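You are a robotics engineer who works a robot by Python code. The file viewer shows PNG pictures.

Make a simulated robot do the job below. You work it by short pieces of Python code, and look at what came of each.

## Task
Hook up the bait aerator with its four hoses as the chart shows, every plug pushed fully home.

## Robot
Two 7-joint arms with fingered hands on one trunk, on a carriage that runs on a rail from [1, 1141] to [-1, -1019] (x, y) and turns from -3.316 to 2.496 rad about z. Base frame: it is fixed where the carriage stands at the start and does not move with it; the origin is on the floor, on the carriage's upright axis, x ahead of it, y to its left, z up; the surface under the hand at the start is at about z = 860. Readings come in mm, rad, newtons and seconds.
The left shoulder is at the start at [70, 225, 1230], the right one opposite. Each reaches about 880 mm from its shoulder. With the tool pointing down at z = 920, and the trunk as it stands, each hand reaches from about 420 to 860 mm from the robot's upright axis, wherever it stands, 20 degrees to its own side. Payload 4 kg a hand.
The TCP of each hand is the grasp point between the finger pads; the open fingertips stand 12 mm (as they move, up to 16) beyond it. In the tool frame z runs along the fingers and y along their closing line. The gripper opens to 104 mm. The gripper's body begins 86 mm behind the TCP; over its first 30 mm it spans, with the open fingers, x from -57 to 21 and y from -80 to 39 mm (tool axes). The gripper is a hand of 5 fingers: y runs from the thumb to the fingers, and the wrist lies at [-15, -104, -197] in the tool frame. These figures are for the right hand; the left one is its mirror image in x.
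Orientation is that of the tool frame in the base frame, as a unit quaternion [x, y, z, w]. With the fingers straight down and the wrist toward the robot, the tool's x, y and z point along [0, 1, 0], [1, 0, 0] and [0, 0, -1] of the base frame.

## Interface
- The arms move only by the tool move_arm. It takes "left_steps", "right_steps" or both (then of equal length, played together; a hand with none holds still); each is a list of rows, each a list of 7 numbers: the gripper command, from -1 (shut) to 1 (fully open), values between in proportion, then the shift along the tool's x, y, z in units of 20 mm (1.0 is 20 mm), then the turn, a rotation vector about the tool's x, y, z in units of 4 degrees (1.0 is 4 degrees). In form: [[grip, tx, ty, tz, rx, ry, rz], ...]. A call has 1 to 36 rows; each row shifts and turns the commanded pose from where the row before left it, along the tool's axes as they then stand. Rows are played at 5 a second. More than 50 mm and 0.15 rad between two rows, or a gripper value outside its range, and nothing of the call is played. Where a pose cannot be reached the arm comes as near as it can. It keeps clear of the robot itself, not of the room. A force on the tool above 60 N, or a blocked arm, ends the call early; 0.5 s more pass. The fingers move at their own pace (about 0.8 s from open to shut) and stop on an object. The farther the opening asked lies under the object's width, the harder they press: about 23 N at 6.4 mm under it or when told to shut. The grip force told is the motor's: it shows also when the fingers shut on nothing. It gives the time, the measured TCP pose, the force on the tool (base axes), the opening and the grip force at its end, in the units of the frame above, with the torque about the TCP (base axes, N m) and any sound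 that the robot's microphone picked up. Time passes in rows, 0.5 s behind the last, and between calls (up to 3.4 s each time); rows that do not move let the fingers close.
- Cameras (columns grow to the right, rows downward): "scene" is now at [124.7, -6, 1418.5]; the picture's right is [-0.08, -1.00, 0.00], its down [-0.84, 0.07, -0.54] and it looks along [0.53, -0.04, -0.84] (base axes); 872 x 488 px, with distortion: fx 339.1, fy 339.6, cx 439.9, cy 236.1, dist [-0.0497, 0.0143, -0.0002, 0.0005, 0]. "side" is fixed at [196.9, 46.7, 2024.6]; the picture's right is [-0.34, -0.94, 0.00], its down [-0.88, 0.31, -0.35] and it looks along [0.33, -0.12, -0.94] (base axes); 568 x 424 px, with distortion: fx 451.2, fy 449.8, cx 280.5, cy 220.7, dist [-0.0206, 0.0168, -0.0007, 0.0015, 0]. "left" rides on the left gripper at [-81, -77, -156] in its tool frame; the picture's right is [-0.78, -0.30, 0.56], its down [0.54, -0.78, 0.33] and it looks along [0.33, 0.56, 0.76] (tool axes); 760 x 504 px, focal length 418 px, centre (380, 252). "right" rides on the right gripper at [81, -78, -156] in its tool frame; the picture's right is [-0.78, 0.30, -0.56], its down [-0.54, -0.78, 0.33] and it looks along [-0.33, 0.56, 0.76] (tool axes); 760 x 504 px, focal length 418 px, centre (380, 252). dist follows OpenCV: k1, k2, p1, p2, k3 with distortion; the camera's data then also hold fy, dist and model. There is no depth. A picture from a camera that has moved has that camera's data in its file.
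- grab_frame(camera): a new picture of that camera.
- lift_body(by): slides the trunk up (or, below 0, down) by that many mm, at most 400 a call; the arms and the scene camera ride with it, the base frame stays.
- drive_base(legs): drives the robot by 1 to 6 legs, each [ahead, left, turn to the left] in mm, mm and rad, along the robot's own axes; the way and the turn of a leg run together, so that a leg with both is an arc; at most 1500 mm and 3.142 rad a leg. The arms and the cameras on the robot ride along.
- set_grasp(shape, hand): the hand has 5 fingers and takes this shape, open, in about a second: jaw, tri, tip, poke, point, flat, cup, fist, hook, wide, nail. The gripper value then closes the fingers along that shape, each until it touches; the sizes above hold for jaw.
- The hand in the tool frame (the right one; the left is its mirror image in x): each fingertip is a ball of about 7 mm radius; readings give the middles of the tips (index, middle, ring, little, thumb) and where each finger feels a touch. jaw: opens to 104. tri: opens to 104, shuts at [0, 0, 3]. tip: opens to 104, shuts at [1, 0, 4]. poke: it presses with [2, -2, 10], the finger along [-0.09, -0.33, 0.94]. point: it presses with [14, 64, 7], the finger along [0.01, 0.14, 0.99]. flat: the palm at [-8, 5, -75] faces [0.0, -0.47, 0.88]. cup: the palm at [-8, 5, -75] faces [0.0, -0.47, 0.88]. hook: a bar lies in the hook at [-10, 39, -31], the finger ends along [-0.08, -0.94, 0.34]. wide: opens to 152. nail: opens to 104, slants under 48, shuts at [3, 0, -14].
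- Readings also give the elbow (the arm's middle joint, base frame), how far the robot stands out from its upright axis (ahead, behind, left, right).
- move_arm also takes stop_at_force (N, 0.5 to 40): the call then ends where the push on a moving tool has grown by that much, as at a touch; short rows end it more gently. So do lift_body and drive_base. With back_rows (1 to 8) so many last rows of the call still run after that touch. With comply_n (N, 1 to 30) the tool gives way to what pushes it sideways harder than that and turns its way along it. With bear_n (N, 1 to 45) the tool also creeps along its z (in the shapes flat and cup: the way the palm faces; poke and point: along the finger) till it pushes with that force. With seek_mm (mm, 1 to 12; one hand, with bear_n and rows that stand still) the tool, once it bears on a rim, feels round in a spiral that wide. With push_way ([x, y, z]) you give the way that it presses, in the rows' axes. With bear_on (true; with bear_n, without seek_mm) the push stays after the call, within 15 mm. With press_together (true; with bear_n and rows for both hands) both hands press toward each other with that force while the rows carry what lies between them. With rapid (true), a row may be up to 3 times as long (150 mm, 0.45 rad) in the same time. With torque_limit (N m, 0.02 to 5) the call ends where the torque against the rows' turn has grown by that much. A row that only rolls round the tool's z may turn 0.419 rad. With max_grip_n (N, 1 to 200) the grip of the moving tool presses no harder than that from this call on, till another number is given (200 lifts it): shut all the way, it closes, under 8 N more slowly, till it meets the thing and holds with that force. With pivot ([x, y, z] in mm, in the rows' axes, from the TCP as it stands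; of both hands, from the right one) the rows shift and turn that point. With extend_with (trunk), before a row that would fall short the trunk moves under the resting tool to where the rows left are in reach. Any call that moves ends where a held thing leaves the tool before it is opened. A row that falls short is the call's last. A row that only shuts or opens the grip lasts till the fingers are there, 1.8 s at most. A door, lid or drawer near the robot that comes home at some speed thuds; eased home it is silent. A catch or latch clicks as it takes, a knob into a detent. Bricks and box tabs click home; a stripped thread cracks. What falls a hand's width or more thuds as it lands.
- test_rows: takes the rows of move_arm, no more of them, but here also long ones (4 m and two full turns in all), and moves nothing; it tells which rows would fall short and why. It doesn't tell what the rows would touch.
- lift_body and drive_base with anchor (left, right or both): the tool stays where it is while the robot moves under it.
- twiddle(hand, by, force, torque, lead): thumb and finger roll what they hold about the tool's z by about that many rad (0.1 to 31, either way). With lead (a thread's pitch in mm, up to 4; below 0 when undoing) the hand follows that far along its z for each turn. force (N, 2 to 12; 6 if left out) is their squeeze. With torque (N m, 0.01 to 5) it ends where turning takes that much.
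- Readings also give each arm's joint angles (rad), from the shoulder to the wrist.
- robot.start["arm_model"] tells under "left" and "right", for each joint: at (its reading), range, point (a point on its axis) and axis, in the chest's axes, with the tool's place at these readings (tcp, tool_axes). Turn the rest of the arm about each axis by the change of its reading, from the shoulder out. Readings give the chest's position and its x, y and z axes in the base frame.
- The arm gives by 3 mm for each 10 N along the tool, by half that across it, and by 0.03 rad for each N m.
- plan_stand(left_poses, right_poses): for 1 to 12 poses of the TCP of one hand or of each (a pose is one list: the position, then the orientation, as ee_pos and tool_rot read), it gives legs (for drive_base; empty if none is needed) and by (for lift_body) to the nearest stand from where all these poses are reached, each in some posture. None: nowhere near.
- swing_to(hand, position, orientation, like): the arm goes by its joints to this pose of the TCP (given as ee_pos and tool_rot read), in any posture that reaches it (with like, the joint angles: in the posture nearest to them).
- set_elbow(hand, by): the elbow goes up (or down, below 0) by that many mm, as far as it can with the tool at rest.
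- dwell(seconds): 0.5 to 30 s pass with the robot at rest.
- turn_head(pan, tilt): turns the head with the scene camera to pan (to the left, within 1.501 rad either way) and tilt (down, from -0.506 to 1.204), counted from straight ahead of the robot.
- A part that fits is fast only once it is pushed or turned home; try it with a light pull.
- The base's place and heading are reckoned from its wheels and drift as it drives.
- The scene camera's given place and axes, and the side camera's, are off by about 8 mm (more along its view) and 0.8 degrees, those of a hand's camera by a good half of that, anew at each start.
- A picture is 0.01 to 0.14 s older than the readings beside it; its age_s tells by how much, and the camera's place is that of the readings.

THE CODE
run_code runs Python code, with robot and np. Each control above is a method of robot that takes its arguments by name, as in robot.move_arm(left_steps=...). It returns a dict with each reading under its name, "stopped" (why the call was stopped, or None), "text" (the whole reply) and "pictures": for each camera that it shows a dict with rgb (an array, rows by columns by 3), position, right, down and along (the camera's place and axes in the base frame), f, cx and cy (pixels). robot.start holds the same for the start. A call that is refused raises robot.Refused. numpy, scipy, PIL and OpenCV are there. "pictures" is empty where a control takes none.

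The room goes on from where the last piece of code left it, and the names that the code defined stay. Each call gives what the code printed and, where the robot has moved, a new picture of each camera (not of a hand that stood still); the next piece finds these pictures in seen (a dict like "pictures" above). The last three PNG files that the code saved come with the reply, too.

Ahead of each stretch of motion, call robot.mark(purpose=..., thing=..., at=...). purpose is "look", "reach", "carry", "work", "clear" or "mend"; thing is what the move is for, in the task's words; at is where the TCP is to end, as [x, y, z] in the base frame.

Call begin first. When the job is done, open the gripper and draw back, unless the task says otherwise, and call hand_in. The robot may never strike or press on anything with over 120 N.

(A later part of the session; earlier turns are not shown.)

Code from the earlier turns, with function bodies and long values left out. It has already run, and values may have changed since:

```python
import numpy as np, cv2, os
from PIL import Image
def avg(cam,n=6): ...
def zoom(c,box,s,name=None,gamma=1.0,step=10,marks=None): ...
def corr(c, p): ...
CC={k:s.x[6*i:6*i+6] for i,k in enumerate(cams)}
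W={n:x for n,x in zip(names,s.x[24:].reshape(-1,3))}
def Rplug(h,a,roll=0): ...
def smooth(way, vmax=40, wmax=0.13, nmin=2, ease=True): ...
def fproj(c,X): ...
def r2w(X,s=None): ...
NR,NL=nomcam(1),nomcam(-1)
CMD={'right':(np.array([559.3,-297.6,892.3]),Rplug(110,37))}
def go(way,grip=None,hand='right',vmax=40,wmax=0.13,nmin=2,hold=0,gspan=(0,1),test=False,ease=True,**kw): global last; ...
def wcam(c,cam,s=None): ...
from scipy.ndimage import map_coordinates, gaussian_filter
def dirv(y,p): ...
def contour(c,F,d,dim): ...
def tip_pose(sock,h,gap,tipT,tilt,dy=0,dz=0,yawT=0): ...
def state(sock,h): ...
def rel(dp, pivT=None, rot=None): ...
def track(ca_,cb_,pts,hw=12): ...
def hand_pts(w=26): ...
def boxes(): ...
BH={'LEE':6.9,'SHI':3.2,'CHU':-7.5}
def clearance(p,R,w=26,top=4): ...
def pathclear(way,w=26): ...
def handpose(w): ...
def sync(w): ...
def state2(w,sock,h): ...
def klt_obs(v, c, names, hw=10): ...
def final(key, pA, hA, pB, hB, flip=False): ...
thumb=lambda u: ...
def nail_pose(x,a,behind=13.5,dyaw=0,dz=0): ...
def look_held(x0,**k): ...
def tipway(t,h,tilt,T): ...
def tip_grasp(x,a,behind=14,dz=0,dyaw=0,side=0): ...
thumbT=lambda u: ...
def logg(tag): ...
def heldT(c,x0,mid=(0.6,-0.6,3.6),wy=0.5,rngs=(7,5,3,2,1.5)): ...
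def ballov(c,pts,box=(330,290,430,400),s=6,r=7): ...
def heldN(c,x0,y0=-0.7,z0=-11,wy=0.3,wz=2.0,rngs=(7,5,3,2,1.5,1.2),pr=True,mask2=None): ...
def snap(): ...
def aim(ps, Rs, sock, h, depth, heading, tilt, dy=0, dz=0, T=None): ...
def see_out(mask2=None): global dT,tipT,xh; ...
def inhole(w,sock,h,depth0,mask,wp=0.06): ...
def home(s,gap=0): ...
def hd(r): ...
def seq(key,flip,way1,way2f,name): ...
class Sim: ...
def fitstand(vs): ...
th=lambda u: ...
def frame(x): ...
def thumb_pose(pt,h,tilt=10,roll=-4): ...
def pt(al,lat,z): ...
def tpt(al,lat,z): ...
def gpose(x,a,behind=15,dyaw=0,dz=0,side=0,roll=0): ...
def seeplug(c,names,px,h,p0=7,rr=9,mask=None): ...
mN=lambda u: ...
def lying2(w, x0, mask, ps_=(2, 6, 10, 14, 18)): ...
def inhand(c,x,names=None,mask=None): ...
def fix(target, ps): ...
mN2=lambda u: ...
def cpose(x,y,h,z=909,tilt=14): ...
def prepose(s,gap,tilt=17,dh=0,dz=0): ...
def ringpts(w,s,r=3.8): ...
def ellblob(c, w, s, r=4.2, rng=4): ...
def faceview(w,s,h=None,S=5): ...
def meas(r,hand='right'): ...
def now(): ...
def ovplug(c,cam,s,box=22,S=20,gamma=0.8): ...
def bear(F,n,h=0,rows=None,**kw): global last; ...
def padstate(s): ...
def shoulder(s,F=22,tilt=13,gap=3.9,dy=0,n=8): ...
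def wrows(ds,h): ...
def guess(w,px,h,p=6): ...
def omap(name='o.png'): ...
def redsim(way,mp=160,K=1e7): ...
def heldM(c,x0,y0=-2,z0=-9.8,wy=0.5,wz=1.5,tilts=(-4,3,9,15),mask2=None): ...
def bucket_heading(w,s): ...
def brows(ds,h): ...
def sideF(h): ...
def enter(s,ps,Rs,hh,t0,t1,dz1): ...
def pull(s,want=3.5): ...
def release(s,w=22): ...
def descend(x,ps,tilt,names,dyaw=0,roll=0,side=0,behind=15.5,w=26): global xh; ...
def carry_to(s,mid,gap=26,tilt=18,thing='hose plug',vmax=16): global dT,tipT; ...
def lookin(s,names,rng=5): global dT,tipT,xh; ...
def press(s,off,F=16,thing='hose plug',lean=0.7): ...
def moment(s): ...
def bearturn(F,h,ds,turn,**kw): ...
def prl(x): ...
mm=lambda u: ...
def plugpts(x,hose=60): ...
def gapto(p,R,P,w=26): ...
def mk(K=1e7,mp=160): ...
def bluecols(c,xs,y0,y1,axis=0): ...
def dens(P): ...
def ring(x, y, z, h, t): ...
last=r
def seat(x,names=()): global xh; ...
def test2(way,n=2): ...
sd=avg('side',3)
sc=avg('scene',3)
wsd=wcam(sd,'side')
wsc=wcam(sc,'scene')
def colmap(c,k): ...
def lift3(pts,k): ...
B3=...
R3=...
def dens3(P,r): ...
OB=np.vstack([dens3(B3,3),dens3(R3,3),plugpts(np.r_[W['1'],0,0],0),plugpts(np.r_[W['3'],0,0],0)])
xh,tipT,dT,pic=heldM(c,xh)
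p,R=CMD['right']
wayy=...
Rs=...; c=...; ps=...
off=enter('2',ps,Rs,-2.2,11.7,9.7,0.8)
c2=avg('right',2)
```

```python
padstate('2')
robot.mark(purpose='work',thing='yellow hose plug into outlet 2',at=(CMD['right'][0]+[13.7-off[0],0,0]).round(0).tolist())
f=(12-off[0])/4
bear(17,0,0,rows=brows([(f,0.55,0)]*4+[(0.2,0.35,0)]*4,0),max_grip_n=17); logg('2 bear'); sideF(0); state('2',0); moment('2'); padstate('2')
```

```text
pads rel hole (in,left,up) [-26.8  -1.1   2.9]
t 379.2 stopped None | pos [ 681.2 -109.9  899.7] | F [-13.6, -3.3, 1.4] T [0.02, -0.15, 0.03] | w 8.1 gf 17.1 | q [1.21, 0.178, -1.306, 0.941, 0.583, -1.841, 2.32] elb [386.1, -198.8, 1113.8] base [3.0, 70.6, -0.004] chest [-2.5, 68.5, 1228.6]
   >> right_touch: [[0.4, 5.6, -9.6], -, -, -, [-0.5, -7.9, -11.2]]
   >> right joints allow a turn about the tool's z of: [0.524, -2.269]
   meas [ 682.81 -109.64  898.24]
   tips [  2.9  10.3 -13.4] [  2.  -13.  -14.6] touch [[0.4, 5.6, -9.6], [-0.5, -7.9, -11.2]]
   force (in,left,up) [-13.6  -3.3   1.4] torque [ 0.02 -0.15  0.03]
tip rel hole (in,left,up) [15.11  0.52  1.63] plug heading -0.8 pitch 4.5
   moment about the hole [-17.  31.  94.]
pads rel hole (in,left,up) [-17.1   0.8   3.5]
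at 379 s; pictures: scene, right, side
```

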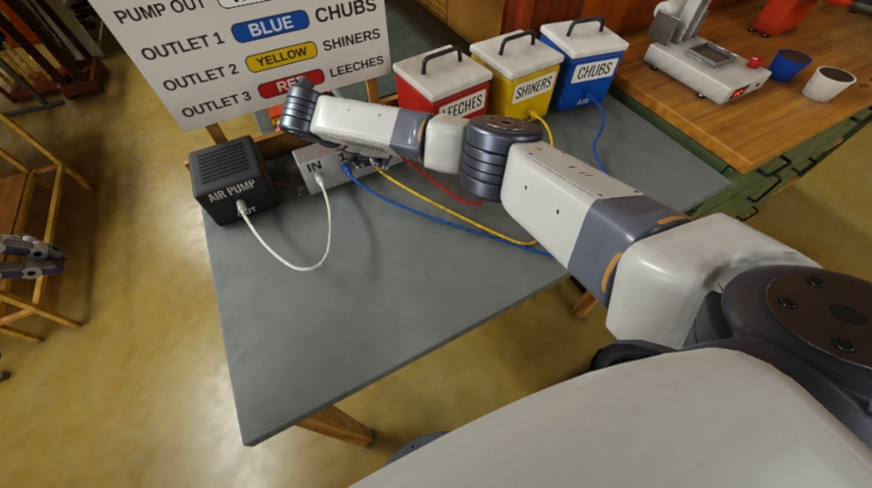

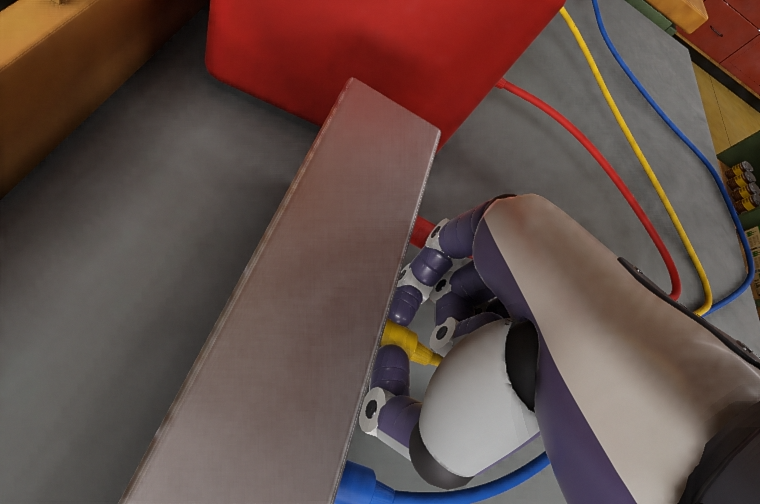

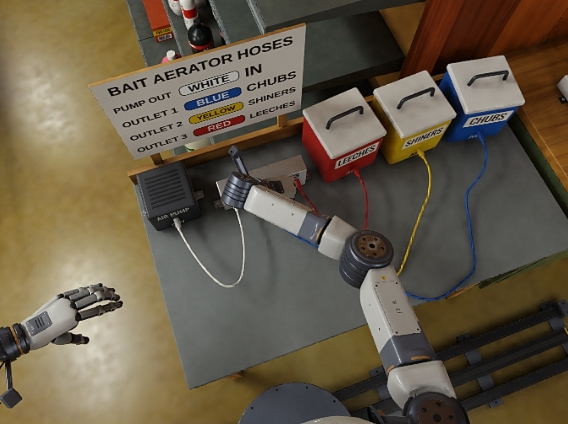

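```python
bearturn(20,0,[(0.9,-0.35,0.1)]*3,2.5,max_grip_n=19); logg('2 bear2'); sideF(0); moment('2'); padstate('2')
```

```text
t 380.4 stopped None | pos [ 686.7 -109.6  899.1] | F [-17.0, -2.8, 0.5] T [0.04, -0.17, 0.0] | w 7.9 gf 19.4 | q [1.213, 0.183, -1.311, 0.939, 0.581, -1.819, 2.281] elb [386.0, -198.6, 1114.9] base [3.0, 70.7, -0.004] chest [-3.1, 71.1, 1228.5]
   >> right_touch: [[1.6, 6.3, -8.8], -, -, -, [0.7, -7.9, -11.2]]
   >> right joints allow a turn about the tool's z of: [0.524, -2.094]
   >> heard: snap
   meas [ 687.14 -110.1   897.81]
   tips [  4.6  11.1 -13.3] [  2.  -13.  -14.6] touch [[1.6, 6.3, -8.8], [0.7, -7.9, -11.2]]
   force (in,left,up) [-17.   -2.8   0.5] torque [ 0.04 -0.17  0.  ]
   moment about the hole [ 7. 34. 31.]
pads rel hole (in,left,up) [-12.7   0.4   3.1]
at 380 s; pictures: scene, right, side
```

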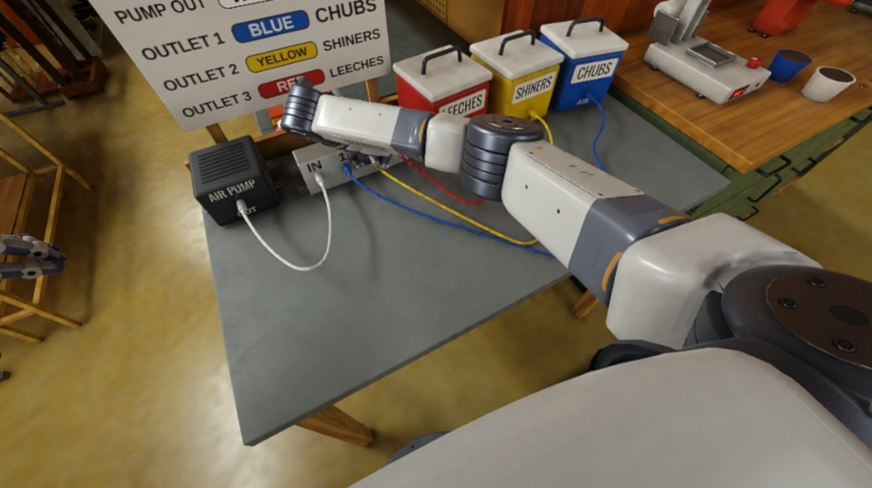

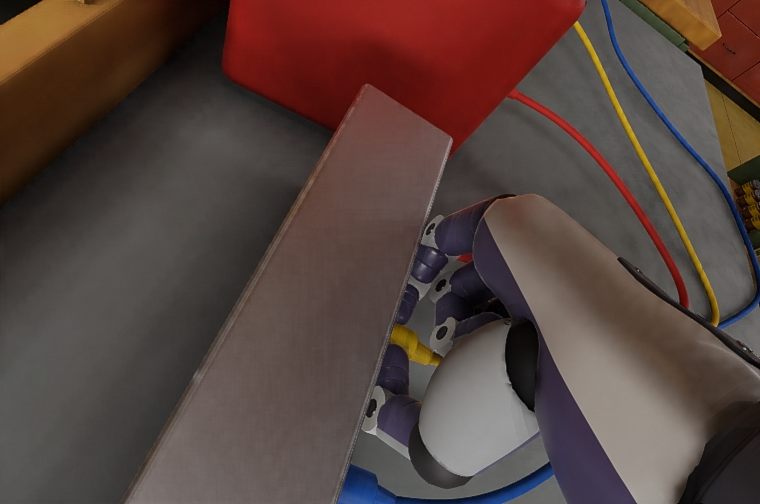

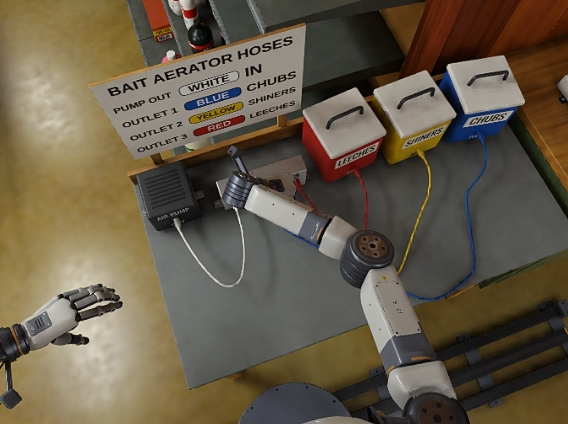

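```python
robot.mark(purpose='work',thing='yellow hose plug in outlet 2',at=(meas(last)[0]-[3,0,0]).round(0).tolist())
Fp=pull('2',want=3.2); logg('2 pull'); padstate('2')
```

```text
t 381.9 stopped None | pos [ 682.6 -110.2  898.8] | F [4.5, 1.3, 0.0] T [-0.01, 0.06, 0.05] | w 7.6 gf 18.9 | q [1.203, 0.211, -1.306, 1.004, 0.578, -1.838, 2.297] elb [384.5, -207.3, 1111.3] base [3.0, 70.7, -0.004] chest [1.7, 71.4, 1229.0]
   >> left_mean force: [0.26, -0.13, 0.44]
   >> right_mean force: [4.41, -0.1, 0.02]
   >> right_touch: [[2.9, 5.8, -9.2], -, -, -, [3.7, -8.2, -10.7]]
   >> right joints allow a turn about the tool's z of: [0.698, -2.094]
   meas [ 683.3 -110.2  897.8] err [ 2.8  3.1 -0. ] [-0.05  0.25 -0.03]
   pull 4.4 N, hand moved -3.9
   force (in,left,up) [4.5 1.3 0. ] torque [-0.01  0.06  0.05]
   tips [  3.9   9.2 -12.4] [  5.8 -12.8 -15. ] touch [[2.9, 5.8, -9.2], [3.7, -8.2, -10.7]]
pads rel hole (in,left,up) [-16.6   0.3   3.1]
at 382 s; pictures: scene, right, left, side
```

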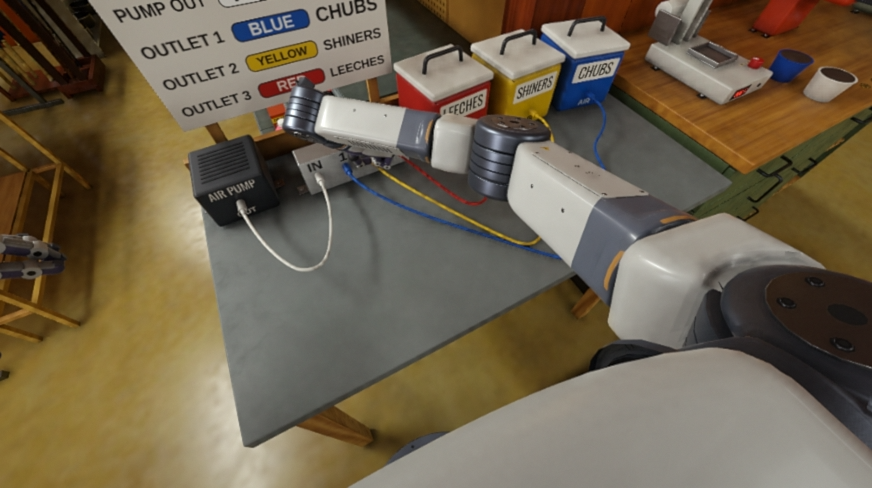

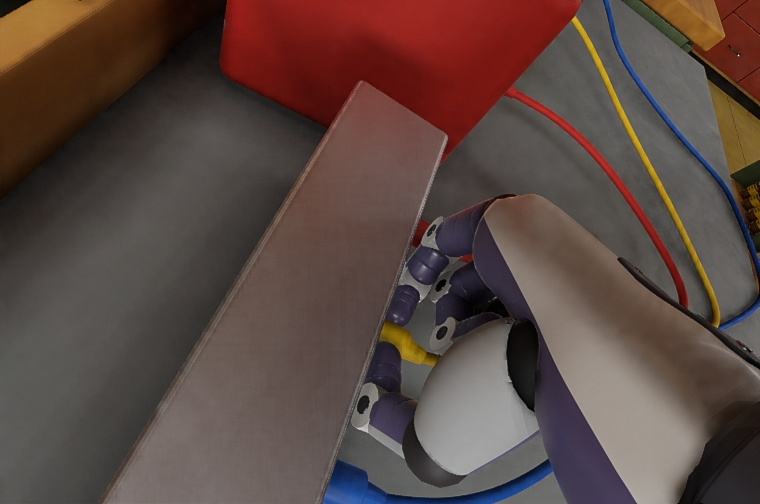

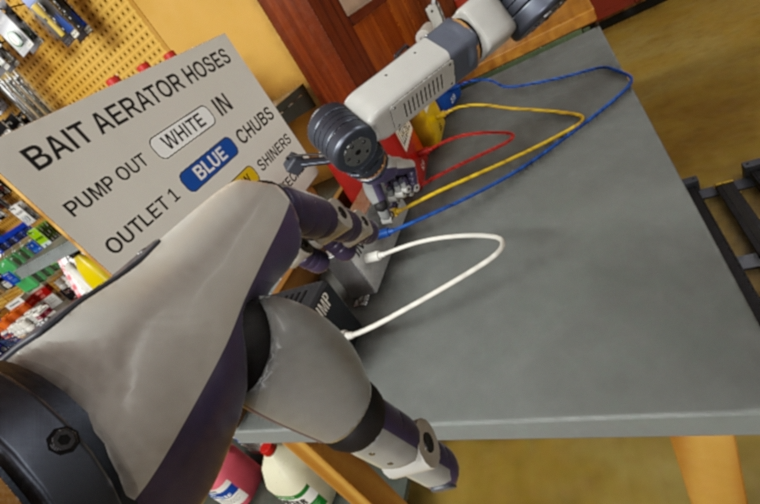

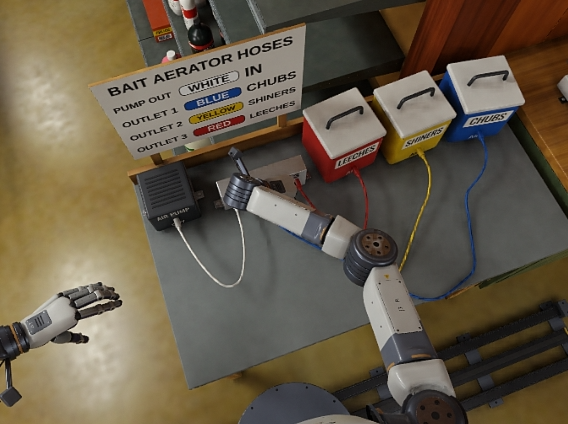

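```python
tcm=corr(NR,CC['right'])
def camat(p,R):
    d=dict(tcm); d['position']=p+R@tcm['position']
    for k in ('right','down','along'): d[k]=R@tcm[k]
    return d
pf,Rf=np.array([560,-150,1005.]),Rplug(38,14)
print({n:fproj(camat(pf,Rf),W[n])[0].round(0).tolist() for n in ['OUT','IN','1','2','3','LEE','SHI','CHU']})
robot.mark(purpose='clear',thing='yellow hose plug in outlet 2',at=pf.tolist())
up_=release('2',20)
way=[up_,(np.array([650,-114,955.]),Rplug(3,11)),(pf,Rf)]
if pathclear(way,22)>2: r=go(way,grip=1,gspan=(0.45,1),vmax=24,wmax=0.1,hold=1)
c=avg('right',4); w=wcam(c,'right'); ims=[]
for n in ['IN','1','2','3','LEE','SHI']:
    u=fproj(w,W[n])[0].astype(int); ims.append(zoom(c,(u[0]-24,u[1]-16,u[0]+26,u[1]+34),10,marks=ringpts(w,n,7.5),gamma=.75))
Image.fromarray(np.vstack([np.hstack(ims[:3]),np.hstack(ims[3:])])).save('p.png')
```

```text
{'OUT': [-719.0, 495.0], 'IN': [-62.0, 298.0], '1': [72.0, 258.0], '2': [175.0, 227.0], '3': [258.0, 202.0], 'LEE': [424.0, 168.0], 'SHI': [546.0, 136.0], 'CHU': [625.0, 114.0]}
t 382.8 stopped None | pos [ 683.4 -110.7  899.8] | F [-0.1, -0.1, 0.5] T [0.01, -0.02, 0.02] | w 20.4 gf 0.0 | q [1.204, 0.209, -1.304, 0.993, 0.576, -1.834, 2.292] elb [383.2, -207.1, 1114.6] base [3.0, 70.6, -0.004] chest [1.3, 71.3, 1228.9]
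   >> right joints allow a turn about the tool's z of: [0.698, -2.094]
   meas [ 684.5 -110.9  897.6] err [ 1.2 -0.7 -0.1] [-0.02  0.34 -0.08]
min clearance (('manifold', (np.float64(11.2), [2.0, -18.0, -14.0])), array([ 682., -110.,  902.]))
t 385.8 stopped None | pos [ 559.8 -150.7 1004.9] | F [-0.8, -0.4, 0.6] T [0.02, -0.02, -0.02] | w 101.9 gf 0.0 | q [1.318, 0.827, -1.381, 2.03, 0.74, -1.758, 2.068] elb [304.0, -391.7, 1171.6] base [3.0, 70.6, -0.004] chest [0.6, 70.3, 1228.8]
   >> right joints allow a turn about the tool's z of: [1.047, -1.571]
   meas [ 560.9 -150.  1003.9] err [ 0.9  0.  -1.1] [-0.05  0.24  0.12]
at 386 s; pictures: scene, right, side, p.png
```

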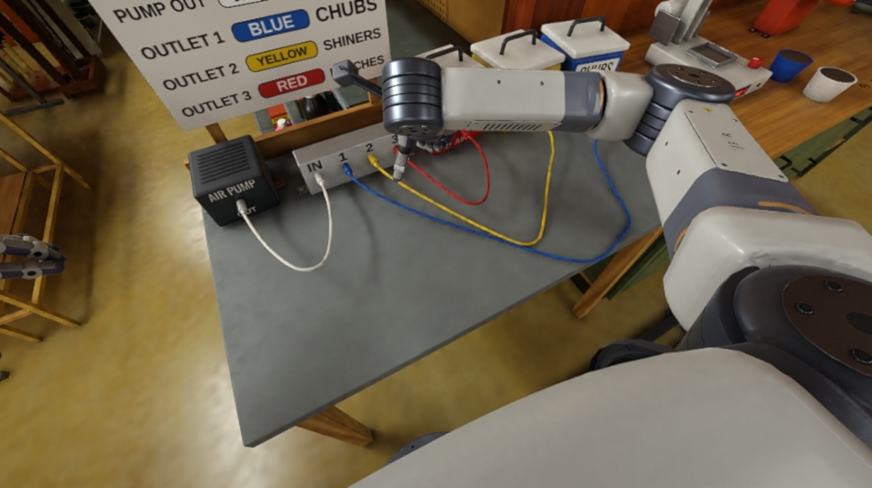

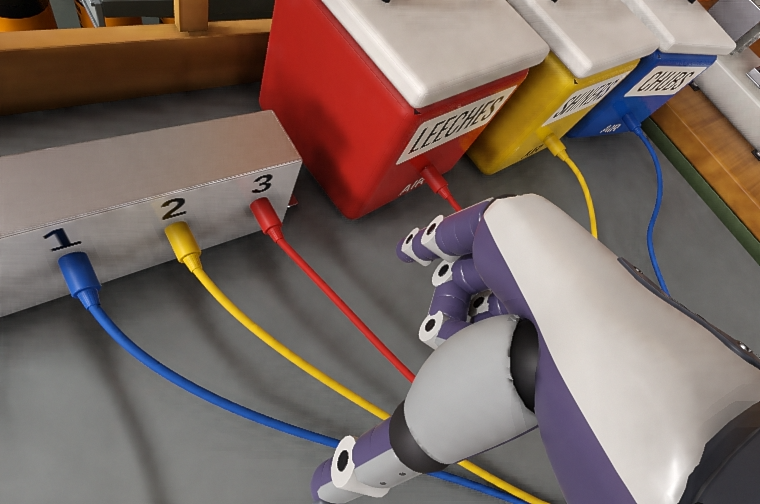

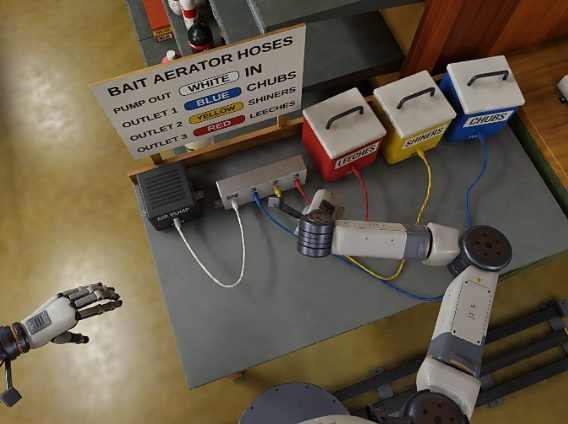

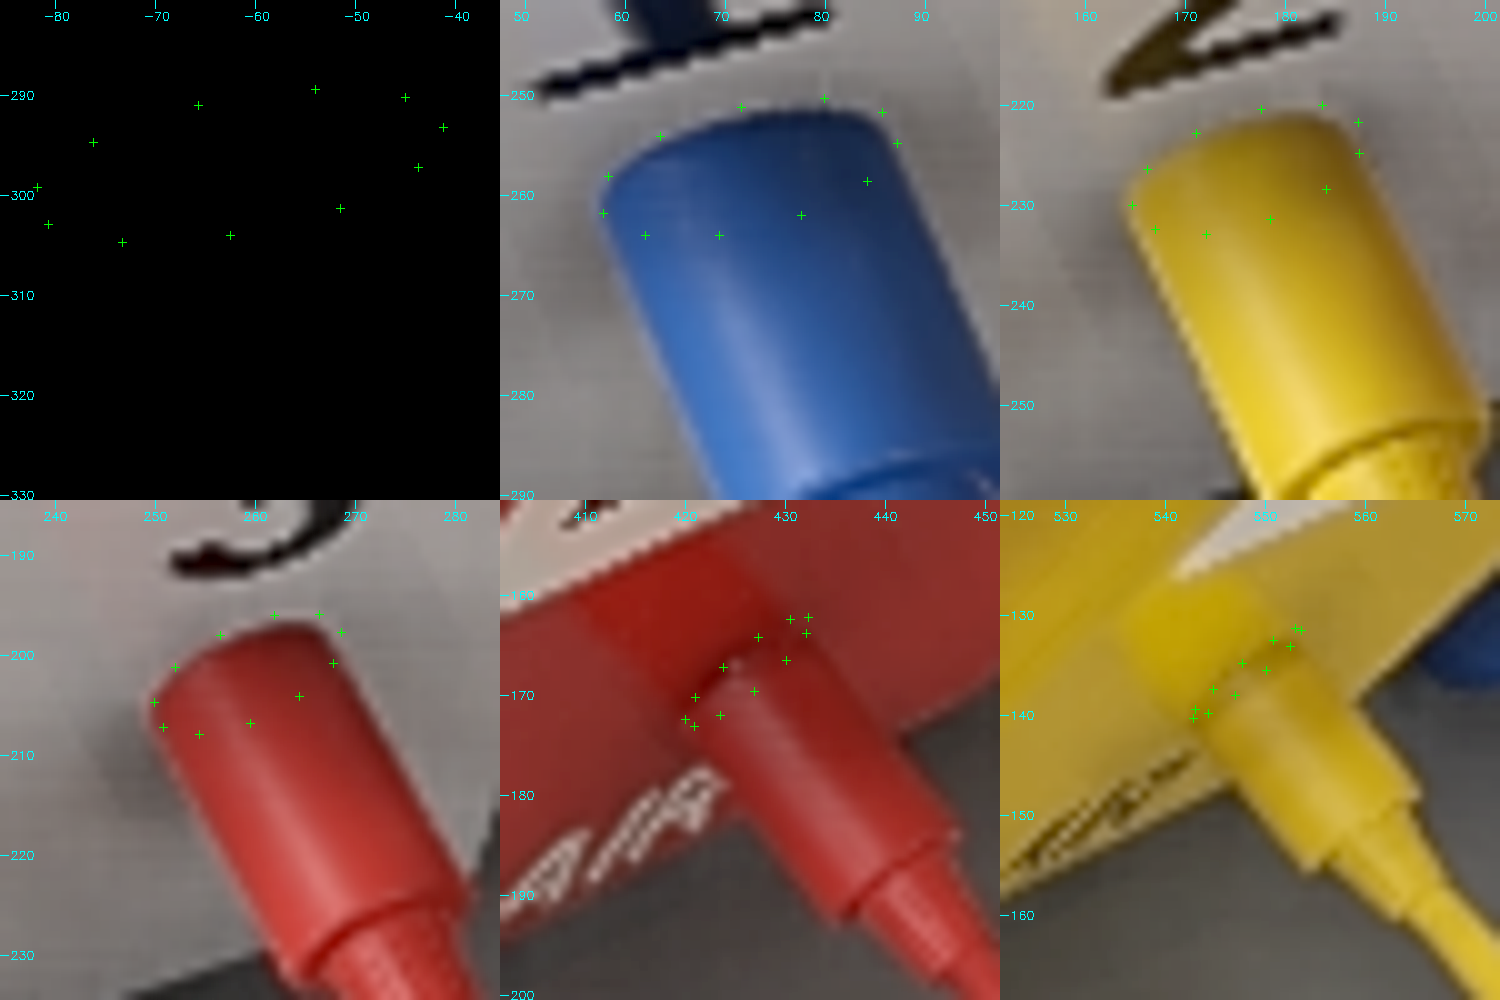

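```python
c=avg('right',8); w=wcam(c,'right'); lc=avg('left',6); wl=wcam(lc,'left'); sc=avg('scene',6); wsc=wcam(sc,'scene'); sd=avg('side',6)
def rear(wv,n,r=7.5):
    t=np.linspace(0,2*np.pi,12)[:,None]; d=dirv(np.radians(BH.get(n,0)),0); e=np.cross([0,0,1],d); return fproj(wv,W[n]-23.9*d+r*(np.cos(t)*e+np.sin(t)*[0,0,1]))
ims=[]
for cc_,wv,n in ((c,w,'CHU'),(c,w,'SHI'),(lc,wl,'IN'),(lc,wl,'OUT'),(sc,wsc,'IN'),(sc,wsc,'OUT')):
    u=fproj(wv,W[n]-12*dirv(np.radians(BH.get(n,0)),0))[0].astype(int); ims.append(zoom(cc_,(u[0]-18,u[1]-18,u[0]+18,u[1]+18),14,marks=np.vstack([ringpts(wv,n,7.5),rear(wv,n)]),gamma=.75))
Image.fromarray(np.vstack([np.hstack(ims[:3]),np.hstack(ims[3:])])).save('p.png')
s0=robot.start['pictures']['side']['rgb']
Image.fromarray(np.hstack([zoom(s0,(70,10,568,400),2),zoom(sd,(70,10,568,400),2)])).save('q.png')
for n in ['1','2','3']:
    xi,pic=inhole(w,n,0,13.7,None)
```

```text
gap to the face -0.7 heading,pitch [-1.4  4.9]
gap to the face 1.0 heading,pitch [-1.5 -0.4]
gap to the face -0.7 heading,pitch [0.9 5. ]
at 386 s; pictures: p.png, q.png
```

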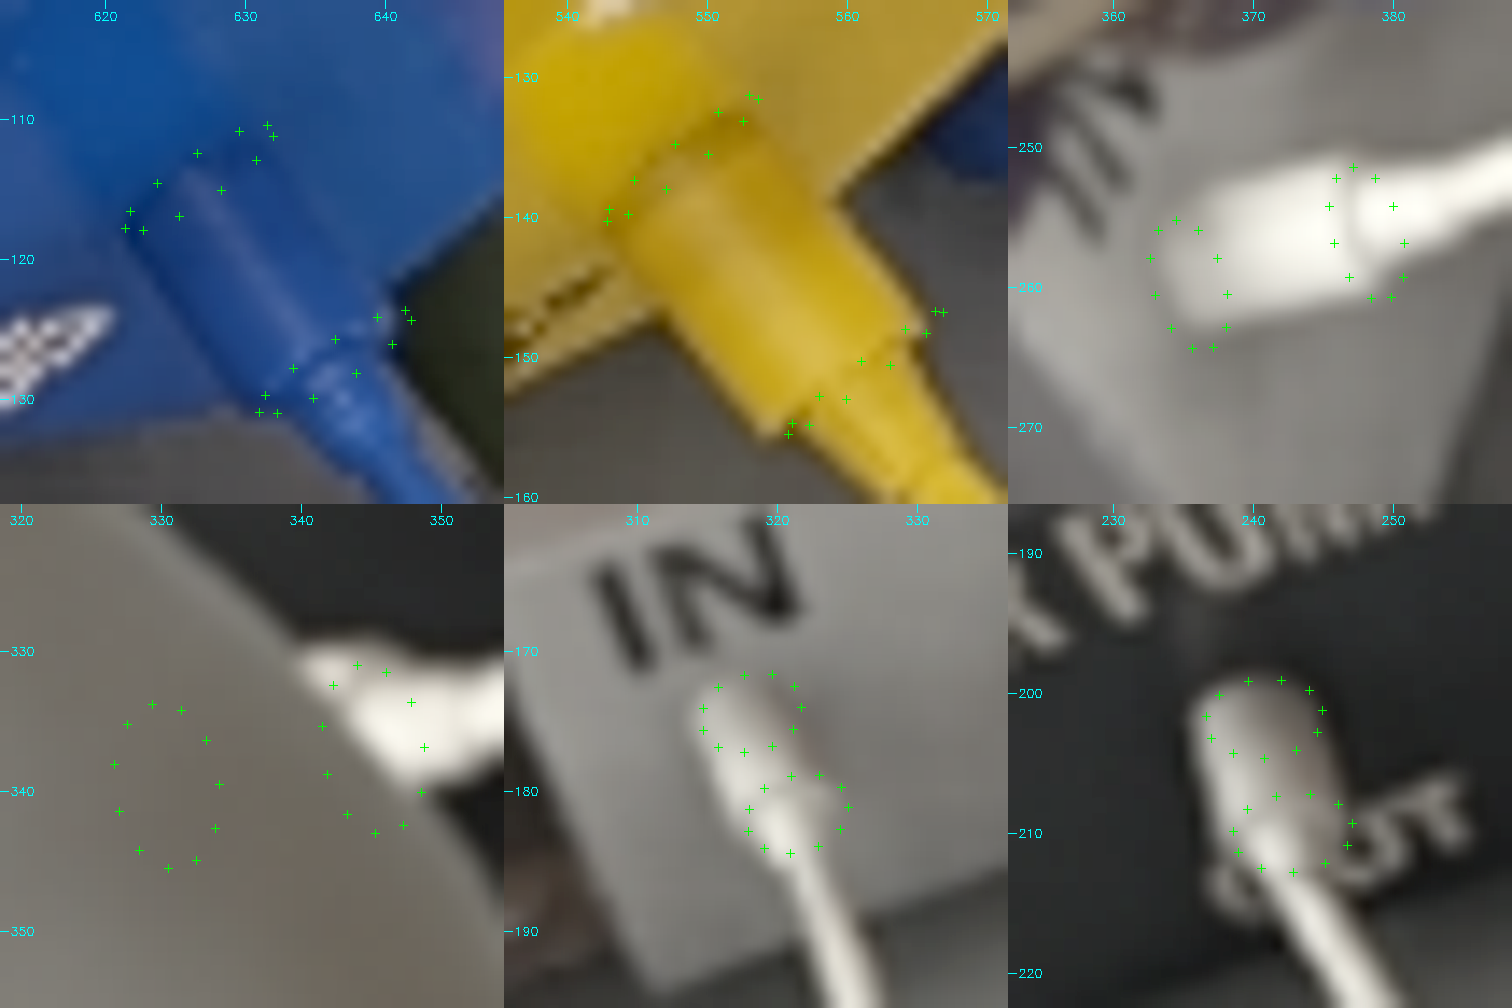

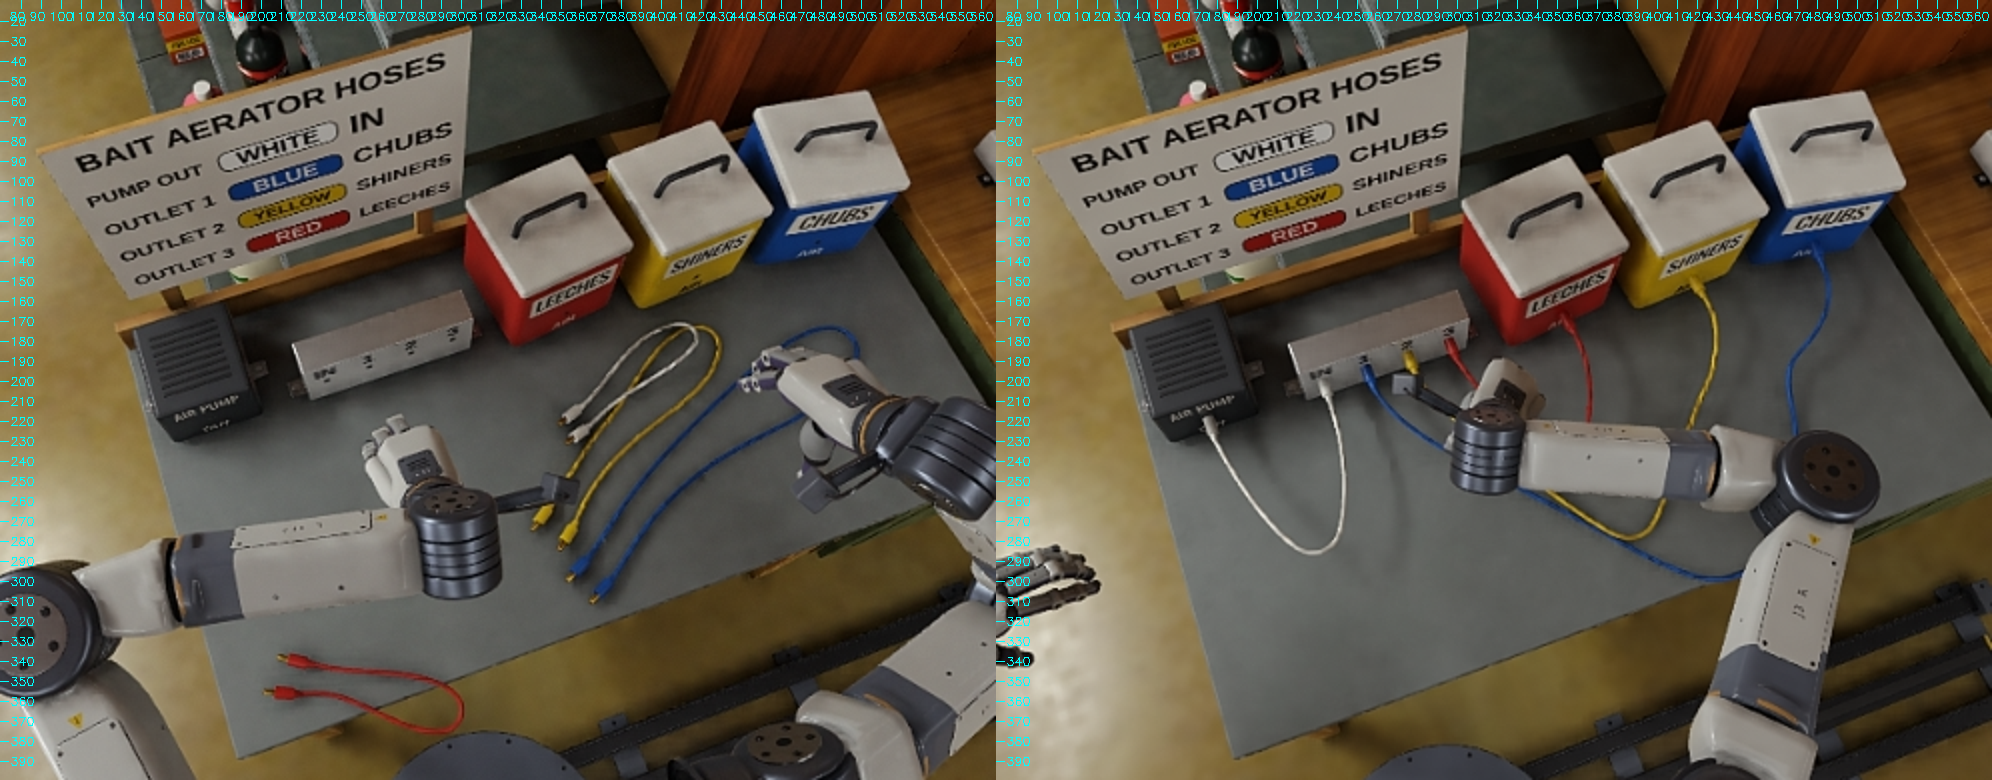

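Request:
hand_in()

```text
Handed in.
```

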